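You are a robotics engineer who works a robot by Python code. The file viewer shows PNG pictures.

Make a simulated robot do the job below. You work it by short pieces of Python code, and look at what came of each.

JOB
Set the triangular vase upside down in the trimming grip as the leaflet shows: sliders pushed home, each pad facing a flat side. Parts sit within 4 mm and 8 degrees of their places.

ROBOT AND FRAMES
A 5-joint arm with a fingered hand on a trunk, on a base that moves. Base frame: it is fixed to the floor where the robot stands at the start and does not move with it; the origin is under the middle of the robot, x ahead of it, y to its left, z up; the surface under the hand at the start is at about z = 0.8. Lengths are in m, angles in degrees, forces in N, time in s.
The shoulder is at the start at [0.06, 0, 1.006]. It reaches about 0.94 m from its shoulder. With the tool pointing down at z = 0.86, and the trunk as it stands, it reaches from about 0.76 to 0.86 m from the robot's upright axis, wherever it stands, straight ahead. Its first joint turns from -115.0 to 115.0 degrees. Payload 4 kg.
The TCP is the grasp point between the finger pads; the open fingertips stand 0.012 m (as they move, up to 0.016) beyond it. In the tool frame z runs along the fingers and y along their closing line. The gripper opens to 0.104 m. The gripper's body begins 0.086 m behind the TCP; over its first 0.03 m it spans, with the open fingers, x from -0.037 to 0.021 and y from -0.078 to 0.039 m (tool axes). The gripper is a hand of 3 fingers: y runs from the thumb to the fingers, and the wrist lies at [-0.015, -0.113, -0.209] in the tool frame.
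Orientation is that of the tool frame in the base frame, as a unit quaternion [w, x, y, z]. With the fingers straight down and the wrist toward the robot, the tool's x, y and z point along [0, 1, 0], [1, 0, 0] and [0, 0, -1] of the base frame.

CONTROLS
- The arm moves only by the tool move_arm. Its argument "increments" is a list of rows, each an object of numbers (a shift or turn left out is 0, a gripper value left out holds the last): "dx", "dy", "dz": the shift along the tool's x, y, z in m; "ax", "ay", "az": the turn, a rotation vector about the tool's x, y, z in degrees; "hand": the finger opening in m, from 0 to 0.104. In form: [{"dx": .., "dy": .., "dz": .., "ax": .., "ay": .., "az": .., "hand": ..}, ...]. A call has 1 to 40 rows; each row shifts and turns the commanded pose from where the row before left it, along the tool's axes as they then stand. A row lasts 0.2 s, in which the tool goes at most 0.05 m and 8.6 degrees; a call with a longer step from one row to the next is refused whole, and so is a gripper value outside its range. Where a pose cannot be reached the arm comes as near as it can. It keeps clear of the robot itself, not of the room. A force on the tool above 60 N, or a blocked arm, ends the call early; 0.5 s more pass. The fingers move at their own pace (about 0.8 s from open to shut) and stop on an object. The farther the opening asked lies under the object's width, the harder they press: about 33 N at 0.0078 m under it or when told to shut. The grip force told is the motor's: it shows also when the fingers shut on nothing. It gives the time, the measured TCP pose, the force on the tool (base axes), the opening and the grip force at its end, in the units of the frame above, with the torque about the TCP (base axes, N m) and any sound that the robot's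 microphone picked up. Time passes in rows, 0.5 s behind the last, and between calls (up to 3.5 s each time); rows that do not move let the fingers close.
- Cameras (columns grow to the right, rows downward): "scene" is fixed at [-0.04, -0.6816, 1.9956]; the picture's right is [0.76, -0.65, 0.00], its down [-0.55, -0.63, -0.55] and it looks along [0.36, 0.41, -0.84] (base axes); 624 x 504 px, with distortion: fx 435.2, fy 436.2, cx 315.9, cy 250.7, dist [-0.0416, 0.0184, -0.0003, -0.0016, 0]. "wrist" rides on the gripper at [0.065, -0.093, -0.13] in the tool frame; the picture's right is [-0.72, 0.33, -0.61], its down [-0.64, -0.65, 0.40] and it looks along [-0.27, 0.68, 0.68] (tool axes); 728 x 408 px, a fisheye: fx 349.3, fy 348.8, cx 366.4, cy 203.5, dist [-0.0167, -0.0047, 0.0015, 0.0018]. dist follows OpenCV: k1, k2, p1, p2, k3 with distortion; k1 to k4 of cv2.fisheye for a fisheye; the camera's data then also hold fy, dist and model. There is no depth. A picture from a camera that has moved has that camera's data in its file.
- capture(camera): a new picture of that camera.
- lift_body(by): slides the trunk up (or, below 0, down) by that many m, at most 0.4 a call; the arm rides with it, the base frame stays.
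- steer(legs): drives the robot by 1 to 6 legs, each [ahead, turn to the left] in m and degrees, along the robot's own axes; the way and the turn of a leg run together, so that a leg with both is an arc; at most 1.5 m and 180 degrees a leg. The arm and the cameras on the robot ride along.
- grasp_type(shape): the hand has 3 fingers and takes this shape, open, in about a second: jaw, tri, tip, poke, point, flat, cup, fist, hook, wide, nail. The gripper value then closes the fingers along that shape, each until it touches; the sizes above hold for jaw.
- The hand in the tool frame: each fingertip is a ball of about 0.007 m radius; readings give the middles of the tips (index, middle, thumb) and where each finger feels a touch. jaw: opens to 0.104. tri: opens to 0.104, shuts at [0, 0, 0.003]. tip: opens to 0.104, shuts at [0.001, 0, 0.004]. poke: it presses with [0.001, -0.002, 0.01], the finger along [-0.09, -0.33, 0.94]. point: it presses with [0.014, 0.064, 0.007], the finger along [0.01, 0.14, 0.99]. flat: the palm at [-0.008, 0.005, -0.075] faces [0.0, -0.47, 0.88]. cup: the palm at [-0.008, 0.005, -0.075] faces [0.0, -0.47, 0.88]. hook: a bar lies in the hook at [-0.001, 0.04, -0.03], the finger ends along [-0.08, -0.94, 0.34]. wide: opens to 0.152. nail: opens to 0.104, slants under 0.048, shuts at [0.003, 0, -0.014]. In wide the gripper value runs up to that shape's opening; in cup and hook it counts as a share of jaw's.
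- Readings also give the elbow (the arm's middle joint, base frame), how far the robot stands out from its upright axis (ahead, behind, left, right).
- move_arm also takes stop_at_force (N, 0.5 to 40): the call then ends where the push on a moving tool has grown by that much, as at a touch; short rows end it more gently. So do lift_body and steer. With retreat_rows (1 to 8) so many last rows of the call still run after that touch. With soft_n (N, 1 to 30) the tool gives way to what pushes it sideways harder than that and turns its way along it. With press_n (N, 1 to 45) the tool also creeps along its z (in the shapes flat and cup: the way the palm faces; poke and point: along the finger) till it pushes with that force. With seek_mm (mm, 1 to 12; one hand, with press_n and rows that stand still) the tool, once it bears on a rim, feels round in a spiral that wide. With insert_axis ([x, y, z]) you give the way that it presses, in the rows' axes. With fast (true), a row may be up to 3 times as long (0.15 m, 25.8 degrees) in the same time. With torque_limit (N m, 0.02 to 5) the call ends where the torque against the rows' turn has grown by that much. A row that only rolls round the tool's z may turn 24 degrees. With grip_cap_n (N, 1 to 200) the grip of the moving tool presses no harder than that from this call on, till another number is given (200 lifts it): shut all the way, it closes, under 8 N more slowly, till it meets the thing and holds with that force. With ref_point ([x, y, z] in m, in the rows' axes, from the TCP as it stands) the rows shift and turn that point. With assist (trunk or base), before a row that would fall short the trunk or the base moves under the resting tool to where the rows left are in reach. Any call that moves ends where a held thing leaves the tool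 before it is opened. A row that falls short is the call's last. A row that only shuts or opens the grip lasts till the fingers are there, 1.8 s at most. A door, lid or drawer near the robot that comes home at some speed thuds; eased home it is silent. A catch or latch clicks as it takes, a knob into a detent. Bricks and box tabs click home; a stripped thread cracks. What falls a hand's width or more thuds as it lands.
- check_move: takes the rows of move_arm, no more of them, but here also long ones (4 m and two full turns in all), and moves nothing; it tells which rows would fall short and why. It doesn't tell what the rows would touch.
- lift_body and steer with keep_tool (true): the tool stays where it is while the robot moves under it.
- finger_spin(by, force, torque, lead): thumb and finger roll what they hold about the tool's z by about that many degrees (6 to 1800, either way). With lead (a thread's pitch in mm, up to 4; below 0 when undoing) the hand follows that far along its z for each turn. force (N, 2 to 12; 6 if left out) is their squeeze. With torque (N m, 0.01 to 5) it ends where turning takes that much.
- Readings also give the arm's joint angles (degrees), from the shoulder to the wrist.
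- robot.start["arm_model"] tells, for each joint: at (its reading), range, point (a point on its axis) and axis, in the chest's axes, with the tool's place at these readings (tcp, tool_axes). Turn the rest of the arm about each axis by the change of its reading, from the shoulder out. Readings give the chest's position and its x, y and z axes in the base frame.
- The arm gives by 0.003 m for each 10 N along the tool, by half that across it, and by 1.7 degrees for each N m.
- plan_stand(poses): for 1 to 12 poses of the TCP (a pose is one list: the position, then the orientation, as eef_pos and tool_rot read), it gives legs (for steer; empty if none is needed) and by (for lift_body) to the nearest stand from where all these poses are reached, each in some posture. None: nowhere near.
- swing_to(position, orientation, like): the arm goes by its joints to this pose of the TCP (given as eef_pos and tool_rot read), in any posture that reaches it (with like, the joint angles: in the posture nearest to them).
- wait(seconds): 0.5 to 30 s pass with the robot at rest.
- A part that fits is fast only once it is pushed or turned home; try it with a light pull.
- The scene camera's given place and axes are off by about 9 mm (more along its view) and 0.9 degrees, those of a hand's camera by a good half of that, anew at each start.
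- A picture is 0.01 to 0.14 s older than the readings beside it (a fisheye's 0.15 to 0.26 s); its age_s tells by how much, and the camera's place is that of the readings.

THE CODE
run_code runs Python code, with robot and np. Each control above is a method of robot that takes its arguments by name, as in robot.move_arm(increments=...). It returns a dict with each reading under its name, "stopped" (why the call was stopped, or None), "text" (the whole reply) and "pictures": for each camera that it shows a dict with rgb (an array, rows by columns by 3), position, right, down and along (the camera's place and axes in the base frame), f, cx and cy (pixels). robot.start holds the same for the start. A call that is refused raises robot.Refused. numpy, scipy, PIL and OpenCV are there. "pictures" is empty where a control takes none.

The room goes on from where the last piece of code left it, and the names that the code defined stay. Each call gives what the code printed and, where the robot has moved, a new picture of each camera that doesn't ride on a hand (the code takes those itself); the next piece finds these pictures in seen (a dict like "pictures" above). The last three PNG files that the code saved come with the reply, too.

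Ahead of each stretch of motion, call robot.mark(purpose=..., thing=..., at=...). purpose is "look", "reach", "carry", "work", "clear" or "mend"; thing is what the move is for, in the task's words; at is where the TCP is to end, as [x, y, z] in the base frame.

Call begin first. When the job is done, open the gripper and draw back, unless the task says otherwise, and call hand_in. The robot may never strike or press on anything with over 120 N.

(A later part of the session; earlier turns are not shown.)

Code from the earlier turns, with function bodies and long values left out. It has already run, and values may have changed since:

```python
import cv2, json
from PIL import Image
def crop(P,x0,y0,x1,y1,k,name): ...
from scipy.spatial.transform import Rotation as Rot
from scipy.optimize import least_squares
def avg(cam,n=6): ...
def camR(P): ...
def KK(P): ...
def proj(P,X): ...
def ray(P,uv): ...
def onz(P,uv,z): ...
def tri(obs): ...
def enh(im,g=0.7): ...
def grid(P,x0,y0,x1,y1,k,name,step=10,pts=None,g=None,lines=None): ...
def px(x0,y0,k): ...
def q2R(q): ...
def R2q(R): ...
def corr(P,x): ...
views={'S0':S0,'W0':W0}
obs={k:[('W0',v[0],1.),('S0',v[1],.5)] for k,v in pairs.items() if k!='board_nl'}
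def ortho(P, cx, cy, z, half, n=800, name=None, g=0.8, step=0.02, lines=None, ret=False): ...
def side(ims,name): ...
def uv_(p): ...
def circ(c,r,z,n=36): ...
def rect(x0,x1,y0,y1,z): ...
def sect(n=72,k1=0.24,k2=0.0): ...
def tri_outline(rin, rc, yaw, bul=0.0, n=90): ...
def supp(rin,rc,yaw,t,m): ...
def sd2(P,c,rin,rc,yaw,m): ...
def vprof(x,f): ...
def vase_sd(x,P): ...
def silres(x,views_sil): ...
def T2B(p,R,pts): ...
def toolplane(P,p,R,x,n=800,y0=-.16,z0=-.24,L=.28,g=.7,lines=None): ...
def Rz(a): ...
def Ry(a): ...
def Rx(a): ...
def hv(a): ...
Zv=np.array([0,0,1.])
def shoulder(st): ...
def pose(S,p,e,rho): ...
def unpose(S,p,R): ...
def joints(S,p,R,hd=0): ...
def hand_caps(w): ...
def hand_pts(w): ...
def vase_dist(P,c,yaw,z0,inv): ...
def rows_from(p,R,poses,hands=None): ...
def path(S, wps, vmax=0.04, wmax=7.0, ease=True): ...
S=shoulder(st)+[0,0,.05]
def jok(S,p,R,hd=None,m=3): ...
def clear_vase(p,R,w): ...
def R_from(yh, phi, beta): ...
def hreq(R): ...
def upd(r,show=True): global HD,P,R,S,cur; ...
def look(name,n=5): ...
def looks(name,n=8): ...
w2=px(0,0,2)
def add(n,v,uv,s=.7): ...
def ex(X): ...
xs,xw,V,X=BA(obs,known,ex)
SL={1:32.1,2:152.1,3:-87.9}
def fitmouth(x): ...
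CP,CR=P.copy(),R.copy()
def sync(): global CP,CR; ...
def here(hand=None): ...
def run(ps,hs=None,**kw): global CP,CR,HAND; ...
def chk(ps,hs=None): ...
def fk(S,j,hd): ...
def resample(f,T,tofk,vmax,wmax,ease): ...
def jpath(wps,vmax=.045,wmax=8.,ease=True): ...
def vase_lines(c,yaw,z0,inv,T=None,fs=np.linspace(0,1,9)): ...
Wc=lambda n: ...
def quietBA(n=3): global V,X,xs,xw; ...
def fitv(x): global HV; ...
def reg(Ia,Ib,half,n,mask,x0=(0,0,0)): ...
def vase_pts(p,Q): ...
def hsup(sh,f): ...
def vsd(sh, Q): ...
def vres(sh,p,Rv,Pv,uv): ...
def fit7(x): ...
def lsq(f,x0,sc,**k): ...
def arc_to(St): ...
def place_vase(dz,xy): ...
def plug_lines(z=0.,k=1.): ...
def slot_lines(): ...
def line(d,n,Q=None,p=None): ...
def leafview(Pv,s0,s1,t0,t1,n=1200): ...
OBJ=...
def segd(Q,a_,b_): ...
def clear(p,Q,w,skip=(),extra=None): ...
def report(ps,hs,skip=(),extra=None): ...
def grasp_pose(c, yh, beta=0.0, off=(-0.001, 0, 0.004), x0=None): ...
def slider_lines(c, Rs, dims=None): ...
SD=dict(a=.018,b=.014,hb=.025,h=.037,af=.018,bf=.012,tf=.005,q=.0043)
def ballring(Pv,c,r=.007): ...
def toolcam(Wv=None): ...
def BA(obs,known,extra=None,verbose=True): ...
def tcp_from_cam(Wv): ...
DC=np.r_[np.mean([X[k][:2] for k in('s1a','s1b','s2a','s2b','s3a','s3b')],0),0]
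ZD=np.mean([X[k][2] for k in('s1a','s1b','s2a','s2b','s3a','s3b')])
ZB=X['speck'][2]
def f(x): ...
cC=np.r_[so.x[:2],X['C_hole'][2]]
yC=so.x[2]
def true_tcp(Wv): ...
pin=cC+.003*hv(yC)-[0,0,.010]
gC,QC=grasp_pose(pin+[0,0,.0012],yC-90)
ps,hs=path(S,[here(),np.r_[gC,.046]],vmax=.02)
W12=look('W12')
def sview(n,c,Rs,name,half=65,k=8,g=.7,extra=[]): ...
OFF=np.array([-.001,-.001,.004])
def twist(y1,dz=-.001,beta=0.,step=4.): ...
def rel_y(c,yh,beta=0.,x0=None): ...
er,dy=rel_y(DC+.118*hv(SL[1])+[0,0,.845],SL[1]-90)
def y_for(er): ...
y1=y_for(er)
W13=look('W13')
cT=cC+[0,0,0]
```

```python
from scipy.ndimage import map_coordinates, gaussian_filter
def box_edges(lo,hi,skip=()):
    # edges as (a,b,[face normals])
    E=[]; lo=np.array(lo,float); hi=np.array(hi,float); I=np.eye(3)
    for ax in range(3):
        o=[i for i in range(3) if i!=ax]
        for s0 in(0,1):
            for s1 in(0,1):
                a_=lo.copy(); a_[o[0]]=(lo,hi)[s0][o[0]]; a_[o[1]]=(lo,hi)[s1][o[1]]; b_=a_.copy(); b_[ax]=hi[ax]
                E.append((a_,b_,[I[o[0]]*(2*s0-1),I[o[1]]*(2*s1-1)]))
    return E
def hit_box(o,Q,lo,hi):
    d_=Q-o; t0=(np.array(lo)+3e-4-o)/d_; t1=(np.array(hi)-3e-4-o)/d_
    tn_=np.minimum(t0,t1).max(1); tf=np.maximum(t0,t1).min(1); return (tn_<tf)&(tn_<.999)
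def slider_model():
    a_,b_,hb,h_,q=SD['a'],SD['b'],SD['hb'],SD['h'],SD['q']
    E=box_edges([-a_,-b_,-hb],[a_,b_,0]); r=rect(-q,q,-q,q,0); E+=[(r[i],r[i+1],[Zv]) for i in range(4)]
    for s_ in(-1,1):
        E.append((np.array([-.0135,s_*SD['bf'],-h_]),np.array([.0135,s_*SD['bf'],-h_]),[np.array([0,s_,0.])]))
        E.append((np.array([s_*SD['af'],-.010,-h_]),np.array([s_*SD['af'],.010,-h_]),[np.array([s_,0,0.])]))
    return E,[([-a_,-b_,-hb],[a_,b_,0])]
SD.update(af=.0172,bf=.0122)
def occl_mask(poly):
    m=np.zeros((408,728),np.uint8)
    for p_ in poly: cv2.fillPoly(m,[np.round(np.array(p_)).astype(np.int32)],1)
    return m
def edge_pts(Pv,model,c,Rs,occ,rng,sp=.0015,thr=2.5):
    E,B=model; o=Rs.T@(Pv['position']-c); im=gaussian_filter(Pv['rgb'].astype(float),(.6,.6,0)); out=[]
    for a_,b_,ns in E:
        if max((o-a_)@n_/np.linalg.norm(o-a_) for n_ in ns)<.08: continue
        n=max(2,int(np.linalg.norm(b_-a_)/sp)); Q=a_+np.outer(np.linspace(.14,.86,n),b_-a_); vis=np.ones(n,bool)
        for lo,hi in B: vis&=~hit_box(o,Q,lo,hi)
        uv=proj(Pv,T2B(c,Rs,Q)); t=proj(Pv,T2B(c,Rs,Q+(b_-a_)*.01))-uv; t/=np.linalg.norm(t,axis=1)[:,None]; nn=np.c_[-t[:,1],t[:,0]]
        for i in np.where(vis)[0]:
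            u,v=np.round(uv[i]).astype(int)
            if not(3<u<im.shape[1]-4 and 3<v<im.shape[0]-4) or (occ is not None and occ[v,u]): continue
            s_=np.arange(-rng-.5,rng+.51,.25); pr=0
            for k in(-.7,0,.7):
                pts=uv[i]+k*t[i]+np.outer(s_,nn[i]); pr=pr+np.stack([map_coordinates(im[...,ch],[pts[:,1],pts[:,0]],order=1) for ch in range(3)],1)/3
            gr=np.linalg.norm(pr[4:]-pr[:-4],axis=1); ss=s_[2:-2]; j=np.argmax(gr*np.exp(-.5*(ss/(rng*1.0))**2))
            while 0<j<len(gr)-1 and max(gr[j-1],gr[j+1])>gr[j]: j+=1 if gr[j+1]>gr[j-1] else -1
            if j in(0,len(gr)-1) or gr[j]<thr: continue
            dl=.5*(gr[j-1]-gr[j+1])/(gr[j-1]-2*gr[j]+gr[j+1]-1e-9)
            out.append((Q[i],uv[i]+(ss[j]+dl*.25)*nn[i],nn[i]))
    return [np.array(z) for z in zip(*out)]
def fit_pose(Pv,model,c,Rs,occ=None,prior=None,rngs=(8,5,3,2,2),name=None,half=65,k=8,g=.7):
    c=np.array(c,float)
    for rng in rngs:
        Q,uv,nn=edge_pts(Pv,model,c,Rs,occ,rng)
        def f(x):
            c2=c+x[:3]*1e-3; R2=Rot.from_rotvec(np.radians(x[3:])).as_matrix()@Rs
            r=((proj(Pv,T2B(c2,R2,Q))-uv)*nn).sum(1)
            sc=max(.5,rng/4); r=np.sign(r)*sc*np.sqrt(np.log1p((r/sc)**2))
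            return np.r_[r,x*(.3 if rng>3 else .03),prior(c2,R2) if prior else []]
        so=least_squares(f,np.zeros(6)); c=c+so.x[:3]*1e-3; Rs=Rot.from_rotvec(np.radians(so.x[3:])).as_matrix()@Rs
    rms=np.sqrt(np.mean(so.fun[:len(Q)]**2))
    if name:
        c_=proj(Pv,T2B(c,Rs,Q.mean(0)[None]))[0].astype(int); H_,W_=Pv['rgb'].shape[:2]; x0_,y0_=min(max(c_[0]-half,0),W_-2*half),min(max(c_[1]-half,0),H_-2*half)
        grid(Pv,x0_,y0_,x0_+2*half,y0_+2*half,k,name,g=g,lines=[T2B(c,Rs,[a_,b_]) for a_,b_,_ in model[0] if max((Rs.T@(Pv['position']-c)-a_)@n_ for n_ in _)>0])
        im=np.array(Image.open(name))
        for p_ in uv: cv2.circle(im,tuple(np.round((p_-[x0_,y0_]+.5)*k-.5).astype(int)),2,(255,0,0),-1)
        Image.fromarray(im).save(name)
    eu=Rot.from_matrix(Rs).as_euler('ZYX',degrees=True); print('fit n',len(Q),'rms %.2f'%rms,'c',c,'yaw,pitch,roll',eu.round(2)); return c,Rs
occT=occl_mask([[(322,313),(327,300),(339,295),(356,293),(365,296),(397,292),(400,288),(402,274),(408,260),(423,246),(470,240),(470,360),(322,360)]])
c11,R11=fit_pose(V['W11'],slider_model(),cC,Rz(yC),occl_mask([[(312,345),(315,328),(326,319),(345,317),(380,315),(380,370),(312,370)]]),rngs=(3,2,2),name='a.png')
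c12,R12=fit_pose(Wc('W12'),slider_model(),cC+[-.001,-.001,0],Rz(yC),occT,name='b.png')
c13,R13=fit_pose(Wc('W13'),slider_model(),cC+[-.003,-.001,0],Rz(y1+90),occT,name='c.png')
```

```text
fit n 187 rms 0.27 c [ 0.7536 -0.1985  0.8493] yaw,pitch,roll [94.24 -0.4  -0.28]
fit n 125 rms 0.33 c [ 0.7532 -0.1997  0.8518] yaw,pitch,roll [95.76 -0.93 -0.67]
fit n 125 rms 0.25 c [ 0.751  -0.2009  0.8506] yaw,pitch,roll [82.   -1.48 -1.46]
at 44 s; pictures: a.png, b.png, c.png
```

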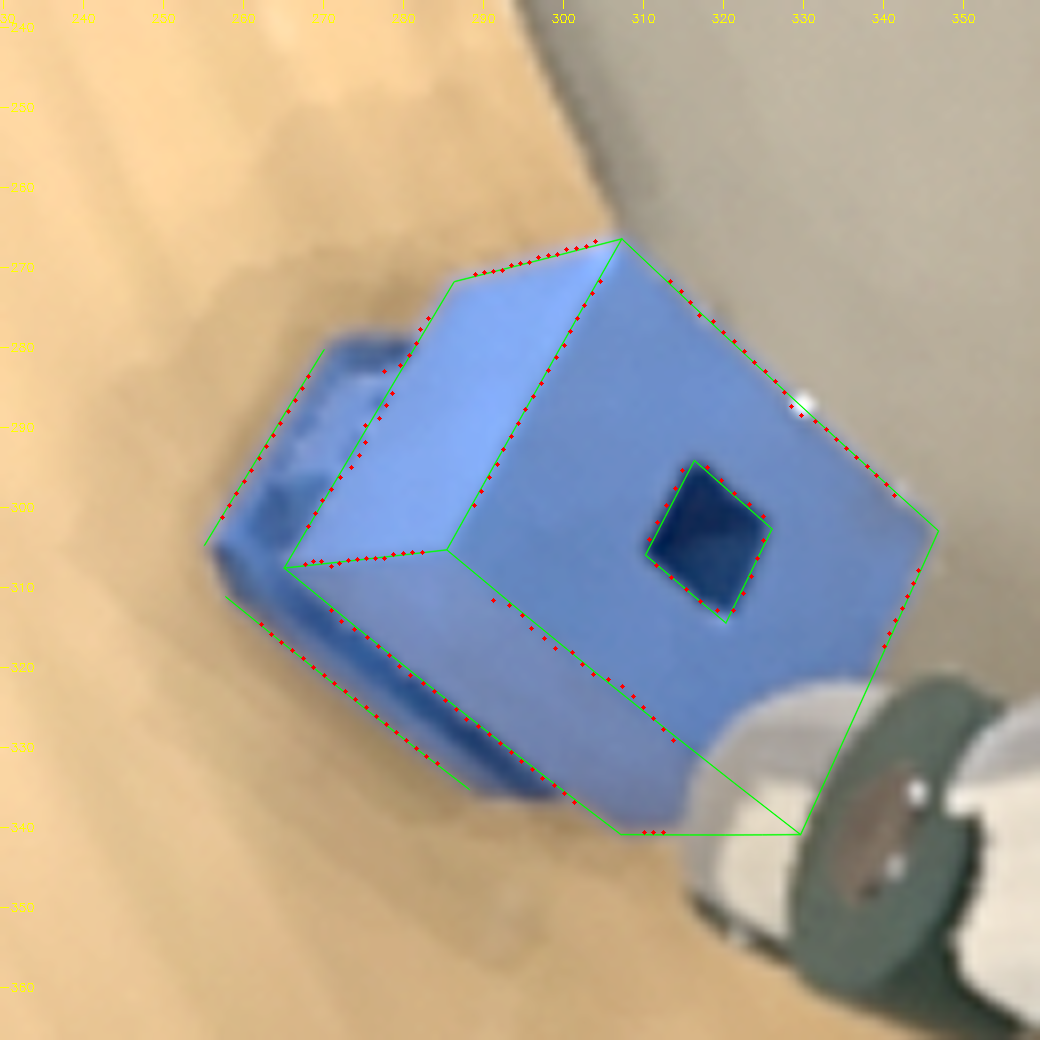

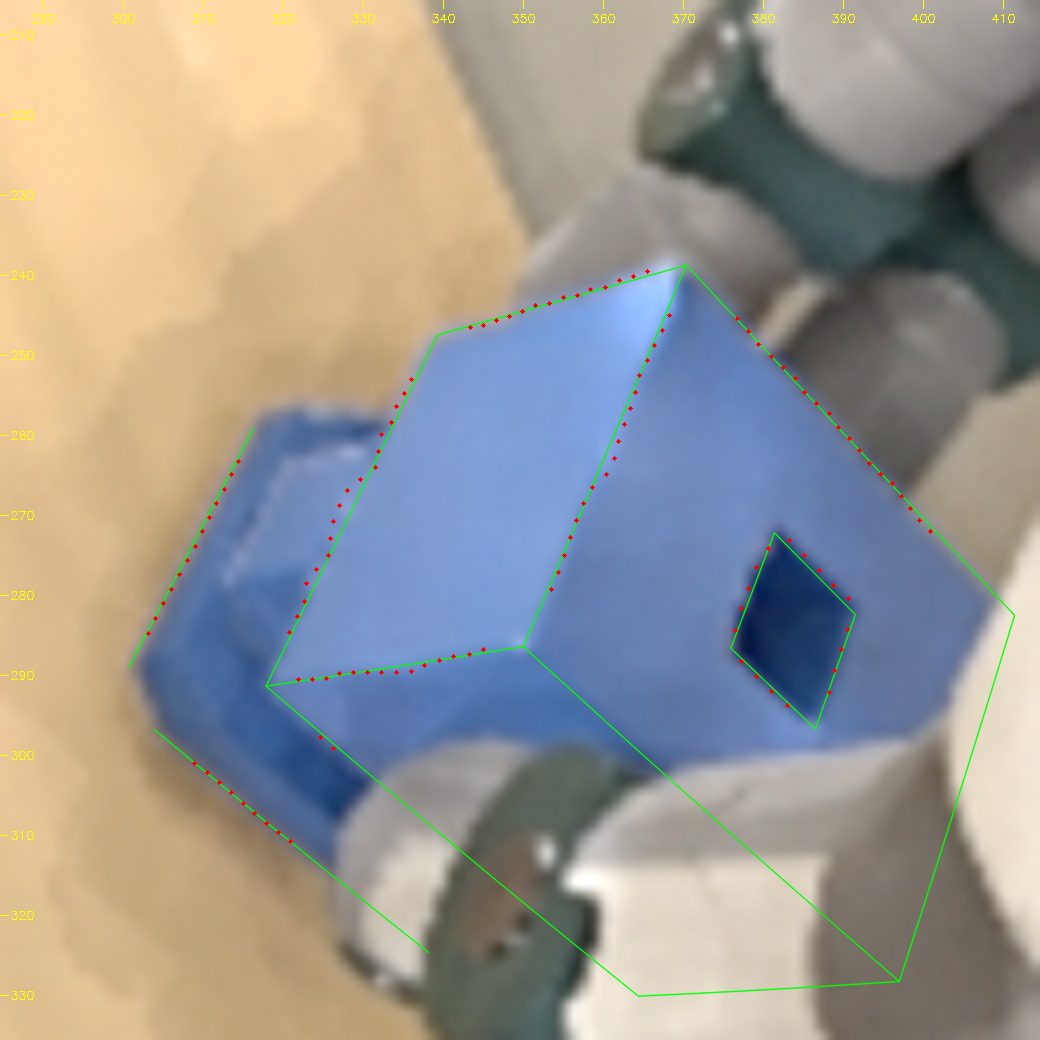

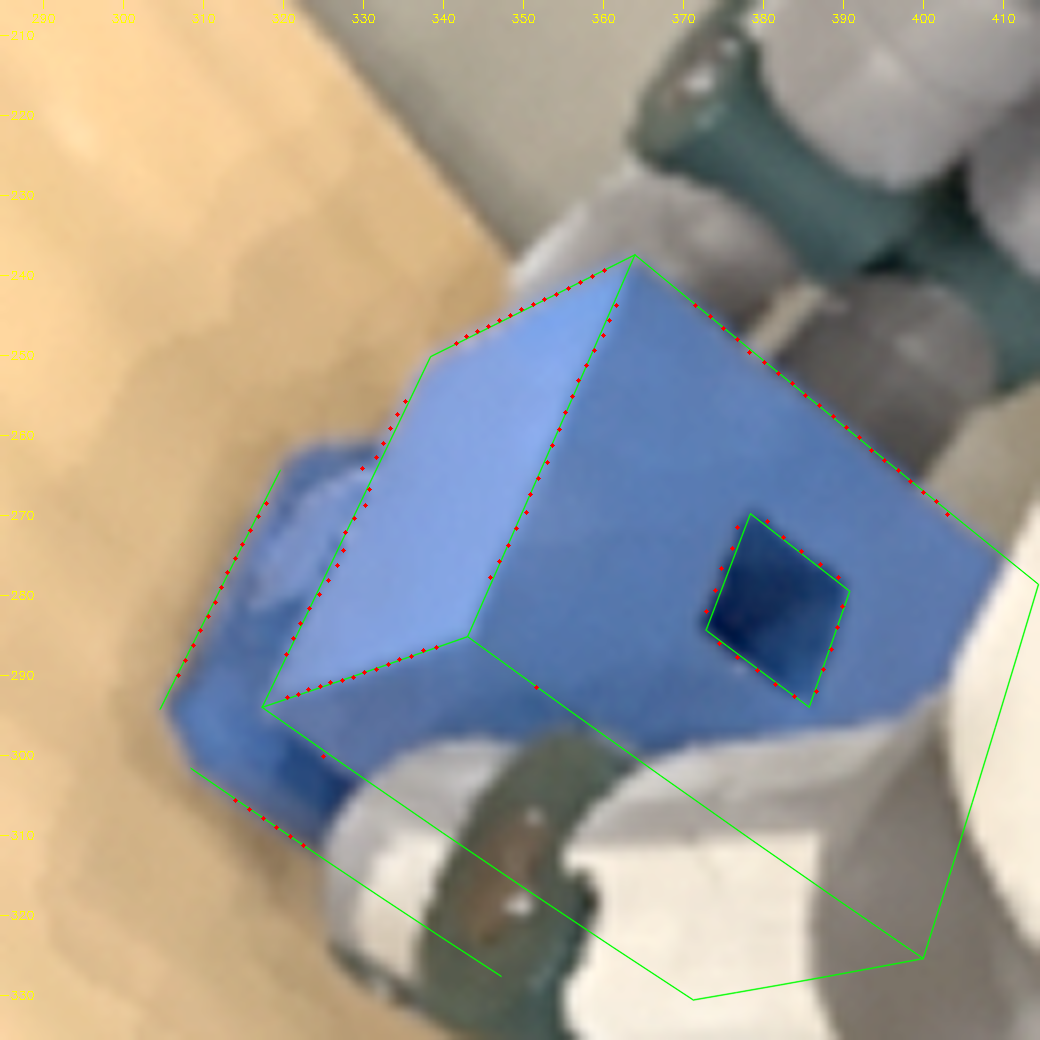

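```python
def inhand(n,c,Rs):
    p,Q=tcp_from_cam(views[n]); return Q.T@(c-p),Q.T@Rs
print(inhand('W13',c13,R13)[0],inhand('W12',c12,R12)[0])
data=[(V['W11'],c11,R11,edge_pts(V['W11'],slider_model(),c11,R11,None,1.5)),(Wc('W12'),c12,R12,edge_pts(Wc('W12'),slider_model(),c12,R12,occT,2)),(Wc('W13'),c13,R13,edge_pts(Wc('W13'),slider_model(),c13,R13,occT,2))]
keys=['a','b','hb','q','af','bf','h']
def remap_pts(Q,D):
    Q=Q.copy(); foot=np.abs(Q[:,2]+SD['h'])<1e-6; hole=(np.abs(Q[:,:2]).max(1)<SD['q']+1e-6)&~foot; body=~foot&~hole
    Q[foot]*=[D['af']/SD['af'],D['bf']/SD['bf'],D['h']/SD['h']]; Q[hole]*=D['q']/SD['q']; Q[body]*=[D['a']/SD['a'],D['b']/SD['b'],D['hb']/SD['hb']]; return Q
def f(x):
    D={k:SD[k]+x[i]*1e-3 for i,k in enumerate(keys)}; r=[]
    for i,(Pv,c,Rs,(Q,uv,nn)) in enumerate(data):
        y=x[7+6*i:13+6*i]; c2=c+y[:3]*1e-3; R2=Rot.from_rotvec(np.radians(y[3:])).as_matrix()@Rs
        r.append(((proj(Pv,T2B(c2,R2,remap_pts(Q,D)))-uv)*nn).sum(1)/.5); r.append([(c2[2]-D['h']-ZB)/7e-4]); r.append(R2[:2,2]/np.radians(.2 if i==0 else .8))
        if i: r.append([(inhand(['','W12','W13'][i],c2-R2[:,2]*.012,R2)[0][1]+.0024)/5e-4])
    r.append([(D['b']-.0141)/3e-4])
    return np.concatenate(r)
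so=least_squares(f,np.zeros(25),loss='soft_l1'); print(so.x[:7],so.x[7:].reshape(3,6))
SD.update({k:SD[k]+so.x[i]*1e-3 for i,k in enumerate(keys)}); print(SD)
for n,c,Rs in(('W12',c12,R12),('W13',c13,R13)):
    c,Rs=fit_pose(Wc(n),slider_model(),c,Rs,occT,rngs=(3,2,2)); g=inhand(n,c,Rs); print(g[0],g[1].round(3))
```

```text
[-0.0051 -0.0035 -0.0098] [-0.007  -0.0034 -0.0091]
[ 0.0569  0.1936  0.5881  0.2644  0.2062  0.2978 -0.1895] [[ 0.991  -0.7962 -1.5405 -0.1215  0.1357 -0.019 ]
 [ 1.2181 -0.9177 -1.2772  0.2906  0.5341 -0.0461]
 [ 1.0982 -0.9856 -1.5973  0.1813  0.4588 -0.0119]]
{'a': np.float64(0.01782090870694243), 'b': np.float64(0.013905982507157048), 'hb': np.float64(0.021823352331928673), 'h': np.float64(0.037629822100562496), 'af': np.float64(0.01740620986481961), 'bf': np.float64(0.012497847216771392), 'tf': 0.005, 'q': np.float64(0.004453827192132886)}
fit n 125 rms 0.26 c [ 0.7545 -0.2006  0.8505] yaw,pitch,roll [95.66 -1.25 -0.06]
[-0.0078 -0.0022 -0.0076] [[ 0.982 -0.024 -0.185]
 [-0.026 -1.    -0.004]
 [-0.185  0.008 -0.983]]
fit n 123 rms 0.21 c [ 0.7521 -0.2018  0.849 ] yaw,pitch,roll [81.98 -1.63 -1.04]
[-0.0059 -0.0022 -0.0082] [[ 0.999 -0.033 -0.018]
 [-0.033 -0.999 -0.021]
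 [-0.017  0.021 -1.   ]]
at 44 s; pictures: none, as the robot has not moved
```

```python
GC,GR=inhand('W13',c,Rs)
ESL=(np.array([GC+GR@[sx*.008,0,z] for sx in(-1,1) for z in(-.012,-.026)]),np.full(4,.016))
def obj_pose(c,yaw,GC,GR,x0=None,wz=1.):
    # tool pose on the reachable set that puts the held part at c with the least turn error
    def f(x):
        p=np.array(c,float)
        for i in range(3): Q,h=pose(S,p,*x); p=c-Q@GC
        return np.degrees(Rot.from_matrix(Q@GR@Rz(yaw).T).as_rotvec())*[1,1,wz]
    so=least_squares(f,unpose(S,CP,CR)[1:3] if x0 is None else x0); p=np.array(c,float)
    for i in range(4): Q,h=pose(S,p,*so.x); p=c-Q@GC
    return np.r_[p,so.x],Q,so.fun/[1,1,wz]
def slotp(k,r,z,lat=0.): return DC+r*hv(SL[k])+lat*hv(SL[k]+90)+[0,0,z]
for r in(.14,.125,.1,.0765): print(r,obj_pose(slotp(1,r,.855),SL[1],GC,GR)[2])
g1,Q1,_=obj_pose(slotp(1,.15,.885),SL[1],GC,GR)
robot.mark(purpose='carry',thing='slider',at=[float(v) for v in slotp(1,.08,.847)])
run([(CP,CR)],[.015],grip_cap_n=12)
w0=here()
wps=[w0,np.r_[CP+[-.004,0,.04],w0[3:]],np.r_[.62,-.245,.93,w0[3:]],np.r_[.50,-.42,.925,w0[3:]],np.r_[g1,.015]]
ps,hs=path(S,wps,vmax=.04)
OBJ.pop('C')
if report(ps,[.028]*len(ps),extra=ESL): print('ok')
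```

```text
0.14 [ 1.9505 -2.7136  2.2337]
0.125 [ 1.4573 -2.1467  1.7381]
0.1 [ 0.7055 -1.1466  0.9039]
0.0765 [ 0.0846 -0.1514  0.1165]
t 44.2 stop None P [ 0.7558 -0.1958  0.8397] herho [-9.2 53.   0.9 -0.1] S [ 0.1173 -0.1078  1.0659] base [0.0778, -0.0647, -47.6]
  F [-1.0, 0.0, -0.8] T [-0.01, 0.02, -0.03] gap 0.022 grip 11.9 J [-38.3, 43.8, 0.0, 93.4, 0.0, 5.8, 0.9]
  | mean force: [0.24, -0.13, 0.24]
  | touch: [[0.0063, 0.0119, 0.0038], [-0.0114, 0.0133, 0.003], [-0.0001, -0.0152, 0.0033]]
  | joints allow a turn about the tool's z of: [0.0, 0.0]
  off aim mm [ 1.5 -0.6 -3.1] deg [-0.17  0.07  0.11]
16 [('floor', 11), ('floor', 39), ('floor', 61), ('rod1', 64), ('rod1', 50), ('rod1', 37), ('rod1', 43), ('rod2', 56), ('P3', 63), ('rod3', 67), ('floor', 81), ('floor', 79), ('floor', 69), ('floor', 52), ('floor', 38), ('floor', 32)]
J min [-38.  14.  94.   1.   1.] max [  6.  42. 127.  10.   5.]
every row is in reach
ok
at 44 s; pictures: scene
```

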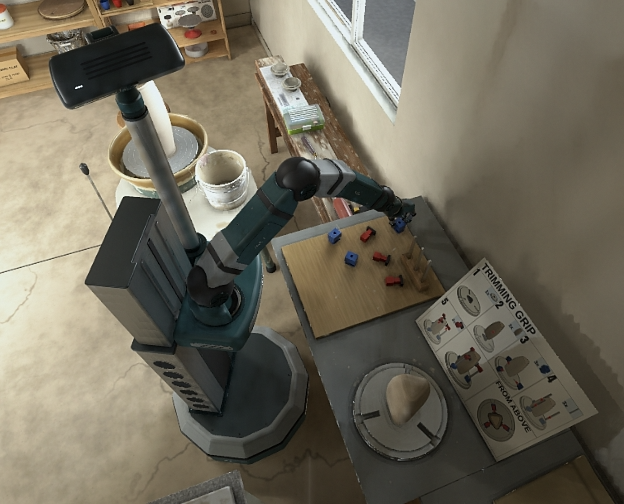

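```python
W14=look('W14')
def hand_fit(n,GC,GR,model=None,occ=None,name=None,rngs=(5,3,2,2),**k):
    p,Q=tcp_from_cam(views[n]); c,Rs=fit_pose(Wc(n),model or slider_model(),p+Q@GC,Q@GR,occT if occ is None else occ,rngs=rngs,name=name,**k); g=inhand(n,c,Rs); print('in hand',g[0]); return g[0],g[1],c,Rs
GC,GR,c,Rs=hand_fit('W14',GC,GR)
for r in(.14,.125,.1,.0765): print(r,obj_pose(slotp(1,r,.855),SL[1],GC,GR)[2])
```

```text
fit n 121 rms 0.23 c [ 0.7523 -0.2015  0.8494] yaw,pitch,roll [81.51 -1.21 -0.43]
in hand [-0.0055 -0.0021 -0.0087]
0.14 [ 1.649  -2.2956  1.9368]
0.125 [ 1.1638 -1.7156  1.423 ]
0.1 [ 0.4267 -0.694   0.5599]
0.0765 [-0.1794  0.3213 -0.2528]
at 44 s; pictures: none, as the robot has not moved
```

```python
run(ps)
W15=look('W15')
GC,GR,c,Rs=hand_fit('W15',GC,GR)
crop(enh(W15['rgb']),0,0,728,408,2,'a.png')
def entry_lines(k,zl=.007,zf=.015):
    L=[]
    for s_ in(-1,1): L+=[[slotp(k,.0589,ZD,s_*.007),slotp(k,.107,ZD,s_*.007),slotp(k,.107,ZD-zl,s_*.007),slotp(k,.106,ZD-zl,s_*.013),slotp(k,.123,ZD-zl,s_*.013),slotp(k,.123,ZD-zf,s_*.013),slotp(k,.123,ZD-zf,0)]]
    return L
print(proj(Wc('W15'),slotp(1,.115,ZD-.01)))
grid(Wc('W15'),290,240,490,408,7,'b.png',g=.9,lines=entry_lines(1))
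```

```text
t 47.8 stop None P [ 0.4534 -0.5294  0.8766] herho [-53.3  54.6   5.   -0. ] S [ 0.1171 -0.1079  1.066 ] base [0.0778, -0.0647, -47.6]
  F [0.3, -0.8, -0.4] T [0.04, 0.0, 0.02] gap 0.02 grip 12.1 J [5.7, 27.0, 0.0, 116.4, 0.0, 1.0, 5.0]
  | touch: [[0.0063, 0.0118, 0.0039], [-0.0111, 0.0122, 0.0049], [-0.0002, -0.0166, 0.0026]]
  | joints allow a turn about the tool's z of: [0.0, 0.0]
  off aim mm [ 0.8 -2.5 -0.4] deg [ 0.15  0.03 -0.17]
fit n 122 rms 0.30 c [ 0.4474 -0.5311  0.8856] yaw,pitch,roll [34.33 -4.39  0.72]
in hand [-0.0063 -0.0015 -0.0081]
[[359.9366 338.9246]]
at 48 s; pictures: scene, a.png, b.png
```

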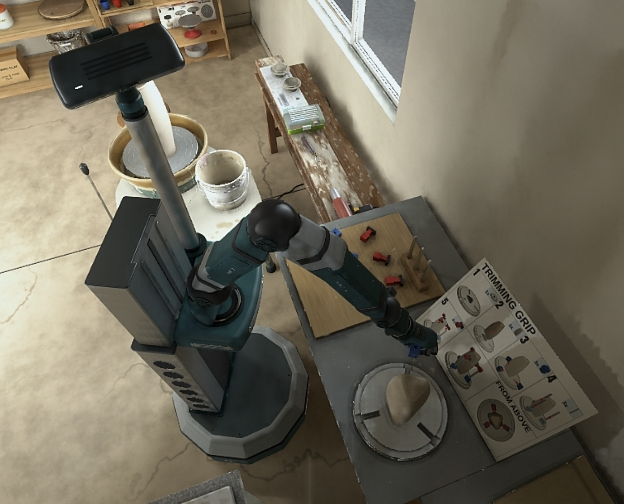

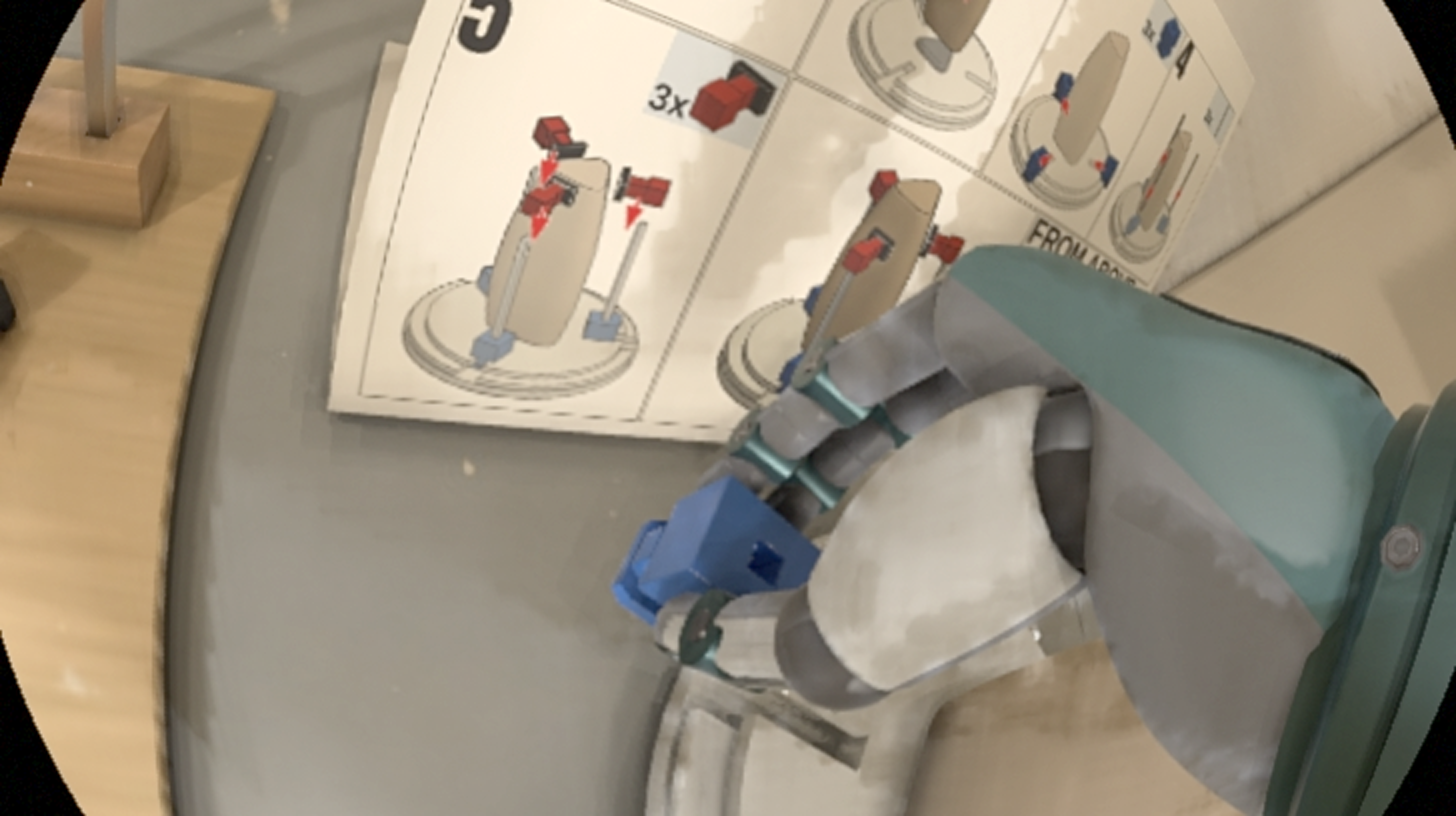

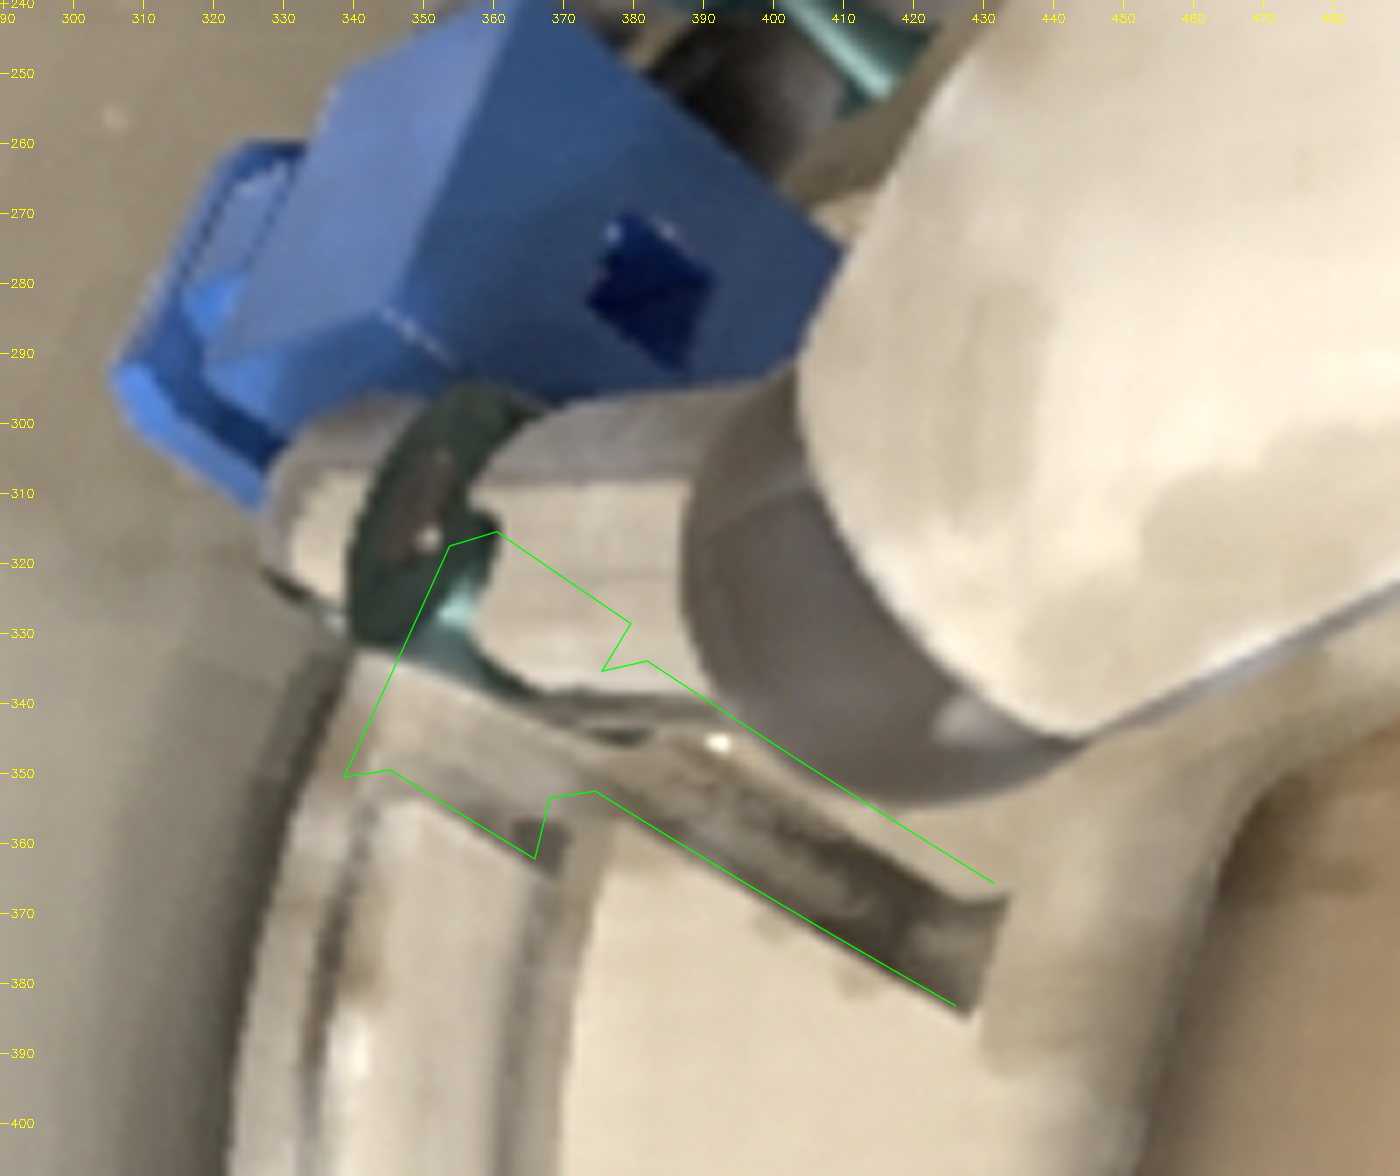

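```python
b15=px(290,240,7)
GC,GR,c,Rs=hand_fit('W15',GC,GR,name='a.png')
def loc(k,p): p=np.atleast_2d(p)-DC; return np.c_[p@hv(SL[k]),p@hv(SL[k]+90),p[:,2]]
print(loc(1,onz(Wc('W15'),[b15(1008,895),b15(970,1020),b15(618,818),b15(800,922)],ZD)))
for zl in(.005,.007): print(loc(1,onz(Wc('W15'),[b15(400,797),b15(555,878),b15(570,825)],ZD-zl)))
print('slider',loc(1,c))
add('s1a','W15',b15(1008,895),.7); add('s1b','W15',b15(970,1020),.7); add('leafBL','W15',w2(327,412),1.); add('five','W15',w2(485,20),3.); add('board_fr','W15',w2(275,91),1.)
o=quietBA(); print(o[0]); print('\n'.join(l for l in o if 'W15' in l))
grid(W15,0,0,110,130,9,'b.png',g=.9)
grid(W15,190,0,400,210,5,'c.png',g=1)
```

```text
fit n 122 rms 0.30 c [ 0.4474 -0.5311  0.8856] yaw,pitch,roll [34.33 -4.39  0.72]
in hand [-0.0063 -0.0015 -0.0081]
[[ 0.0565 -0.0067  0.8315]
 [ 0.0564  0.0076  0.8315]
 [ 0.1037  0.0081  0.8315]
 [ 0.0806  0.0076  0.8315]]
[[0.122  0.0155 0.8265]
 [0.1044 0.0144 0.8265]
 [0.1051 0.0091 0.8265]]
[[0.121  0.0147 0.8245]
 [0.1032 0.0136 0.8245]
 [0.1039 0.0083 0.8245]]
slider [[ 0.1497 -0.0028  0.8856]]
scene [ 3.946  -4.9531 -3.645 ] [0.6152 0.0934 0.7646] wrist [-2.4939  0.4745  2.2658] [ 0.2556  0.3377 -0.162 ] sd [0.5591 0.5465 0.7336] [0.1326 0.1382 0.1152]
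board_fr [ 0.6848 -0.4678  0.8101] [('W0', [0.4, -0.5]), ('S0', [0.2, 0.6]), ('W1', [0.2, -0.1]), ('W2', [0.1, -0.2]), ('W15', [-0.3, 0.1])]
s1a [ 0.3719 -0.5823  0.8312] [('W2', [-0.4, 0.3]), ('S0', [-0.1, 0.1]), ('W8', [0.2, 0.6]), ('W9', [0.4, 0.4]), ('W15', [-0.3, 0.0])]
s1b [ 0.364  -0.5707  0.8311] [('W2', [-0.3, 0.1]), ('S0', [-0.1, -0.3]), ('W9', [0.1, 0.5]), ('W15', [0.0, -0.0])]
leafBL [ 0.5454 -0.4646  0.8016] [('W2', [0.1, 0.7]), ('W1', [-0.2, 0.6]), ('S0', [0.1, 0.3]), ('W3', [0.6, -1.2]), ('W15', [-0.6, -0.8])]
five [ 0.5987 -0.5     0.9128] [('W3', [0.6, -0.1]), ('S0', [-0.0, 0.1]), ('W15', [-1.8, -4.7])]
pose {'W0': [-0.11, 0.04, 0.21, -0.04, -0.02, -0.03], 'W1': [0.03, 0.38, -0.06, -0.14, 0.0, -0.02], 'W11': [0.37, -0.15, 0.12, 0.01, 0.06, 0.02], 'W15': [-0.87, -0.62, -0.37, 0.09, -0.16, 0.04], 'W2': [-0.46, -0.15, -0.0, 0.1, -0.17, -0.11], 'W3': [0.54, -0.5, 0.04, 0.25, 0.35, 0.04], 'W8': [0.0, -0.05, 0.07, -0.03, -0.0, 0.02], 'W9': [-0.1, 0.58, 0.01, -0.1, -0.01, 0.02]}
at 48 s; pictures: a.png, b.png, c.png
```

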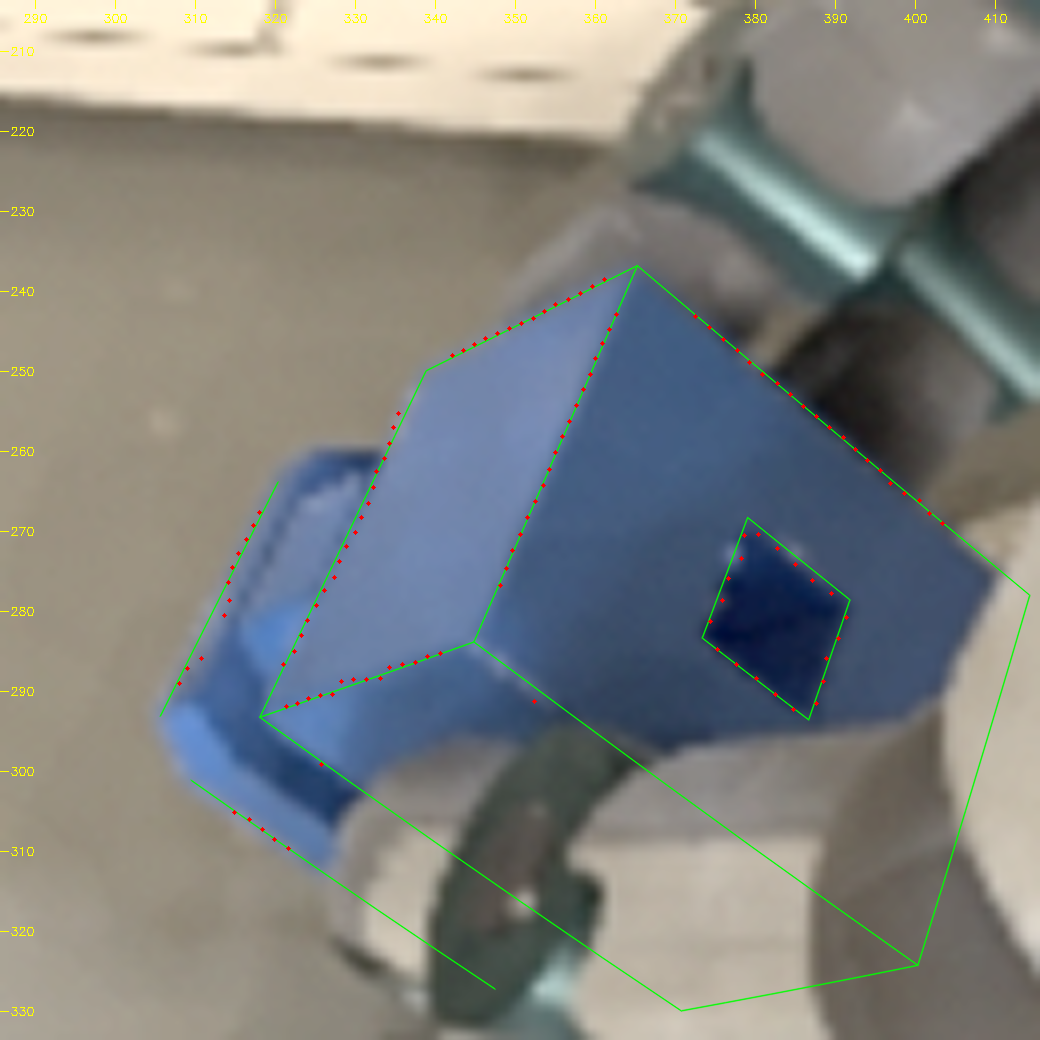

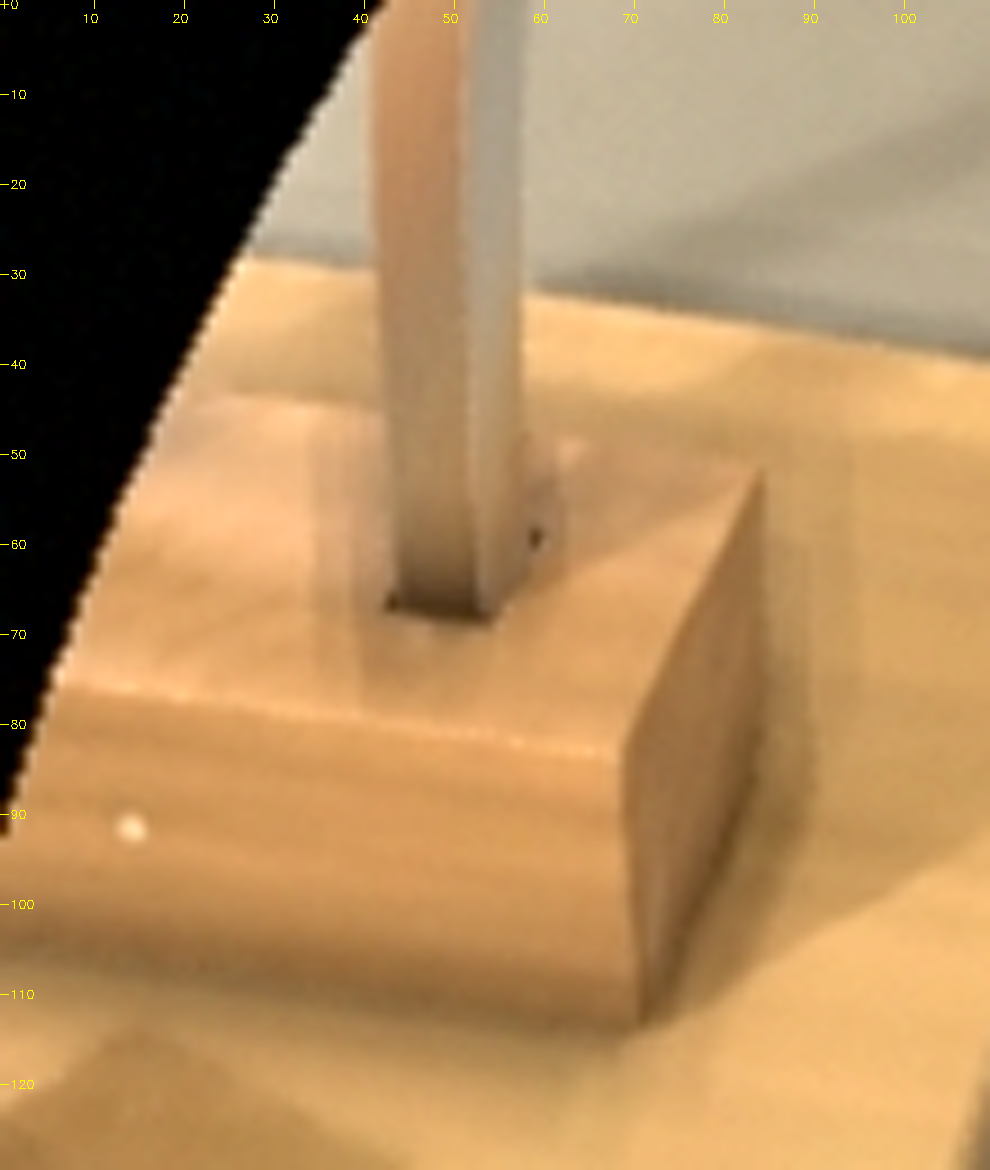

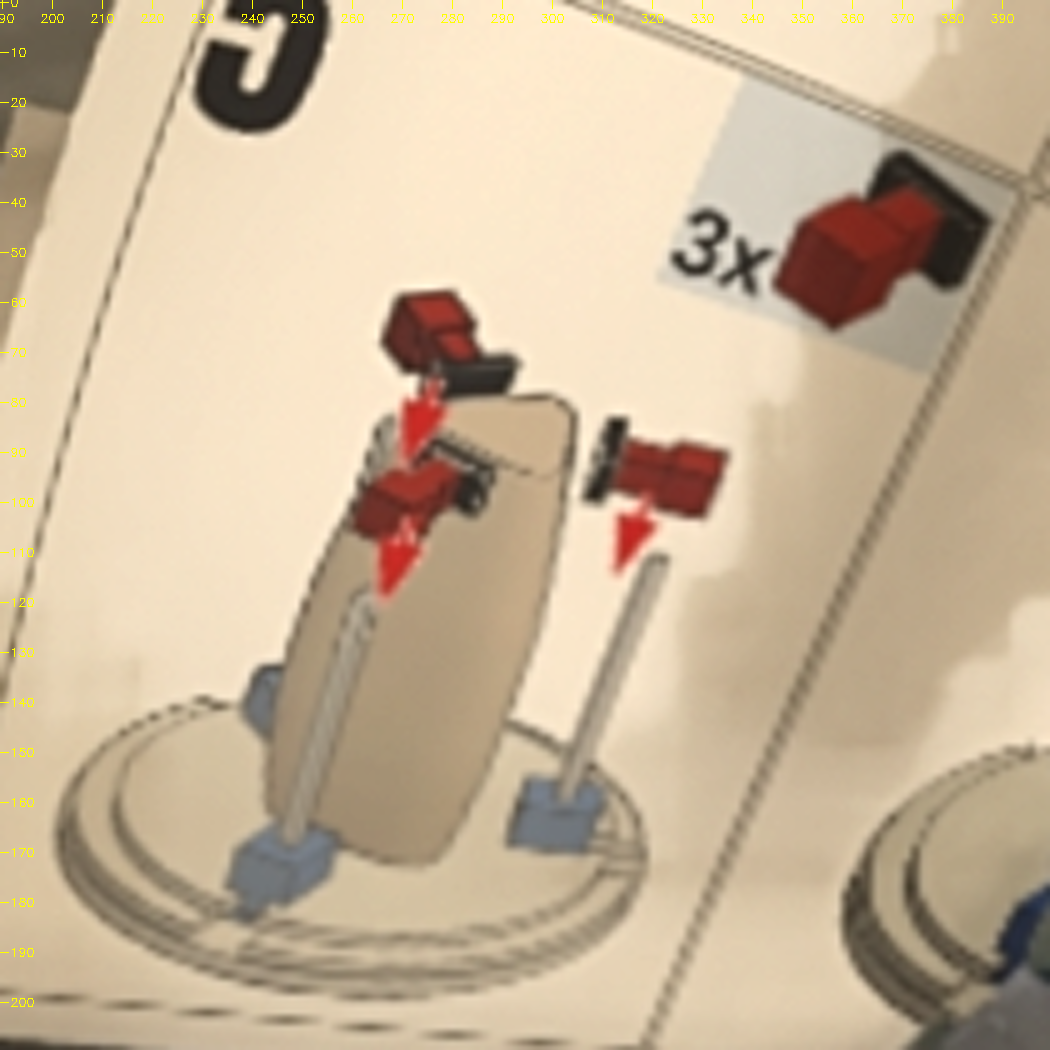

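```python
obs['five']=obs['five'][:2]
NOSE=np.array([-SD['af'],0,-SD['h']])
def bias(n):
    # commanded minus camera-derived pose at that view
    return CP-tcp_from_cam(views[n])[0]
B15=bias('W15'); print('bias',B15)
def nose_pose(k,r,z,lat,B,yaw=None,x0=None):
    g,Q,err=obj_pose(slotp(k,r,z,lat),SL[k] if yaw is None else yaw,GC+GR@NOSE,GR,x0); g[:3]+=B; return g,pose(S,g[:3],*g[3:])[0],err
g,Q,err=nose_pose(1,.1165,.8275,.0007,B15); print(g,err)
ps,hs=path(S,[here(),np.r_[g,.015]],vmax=.012)
run(ps)
run(line([0,0,-.014],7),stop_at_force=2)
W16=look('W16'); GC,GR,c,Rs=hand_fit('W16',GC,GR)
print('nose',loc(1,c+Rs@NOSE),'centre',loc(1,c))
grid(Wc('W16'),280,210,480,380,7,'b.png',g=.9,lines=entry_lines(1)+slider_lines(c,Rs))
S16=looks('S16'); grid(S16,385,335,445,395,16,'c.png',g=.7)
```

```text
bias [-0.0012  0.0016 -0.0007]
[ 0.4352 -0.5332  0.8573 53.8591  2.9326] [ 1.8011 -2.5742  2.0373]
t 49.3 stop None P [ 0.4363 -0.5329  0.8548] herho [-54.9  54.2   2.8  -0.1] S [ 0.1172 -0.1078  1.066 ] base [0.0778, -0.0647, -47.6]
  F [-0.9, -0.1, -0.4] T [0.03, -0.02, 0.0] gap 0.021 grip 12.5 J [7.5, 28.9, 0.0, 118.2, 0.0, -3.1, 2.8]
  | touch: [[0.0065, 0.012, 0.0034], [-0.0101, 0.0133, 0.0035], [0.0001, -0.0163, 0.0031]]
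  | joints allow a turn about the tool's z of: [0.0, 0.0]
  off aim mm [ 1.1  0.3 -2.5] deg [0.17 0.32 0.16]
t 50.9 stop stopped in row 6: the force on the tool changed by as much as was asked; the commanded pose now lies on the row's line, as far along as the tool got P [ 0.4345 -0.5349  0.8512] herho [-55.2  54.2   2.6   0.1] S [ 0.1172 -0.1078  1.0659] base [0.0778, -0.0647, -47.6]
  F [0.0, -0.4, -0.6] T [0.03, 0.02, 0.01] gap 0.0215 grip 12.0 J [7.6, 29.7, 0.0, 118.2, 0.0, -3.9, 2.7]
  | touch: [[0.0061, 0.0118, 0.0044], [-0.0099, 0.0128, 0.0031], [0.0014, -0.0159, 0.0033]]
  | joints allow a turn about the tool's z of: [0.0, 0.0]
  | stopped in row 6: the force on the tool changed by as much as was asked; the commanded pose now lies on the row's line, as far along as the tool got
  off aim mm [-0.7 -1.7  7.9] deg [0.18 0.31 0.16]
fit n 120 rms 0.31 c [ 0.4298 -0.5354  0.8599] yaw,pitch,roll [32.86 -0.53  0.77]
in hand [-0.0045 -0.0024 -0.0094]
nose [[0.1155 0.0032 0.8221]] centre [[0.1325 0.0029 0.8599]]
at 51 s; pictures: scene, b.png, c.png
```

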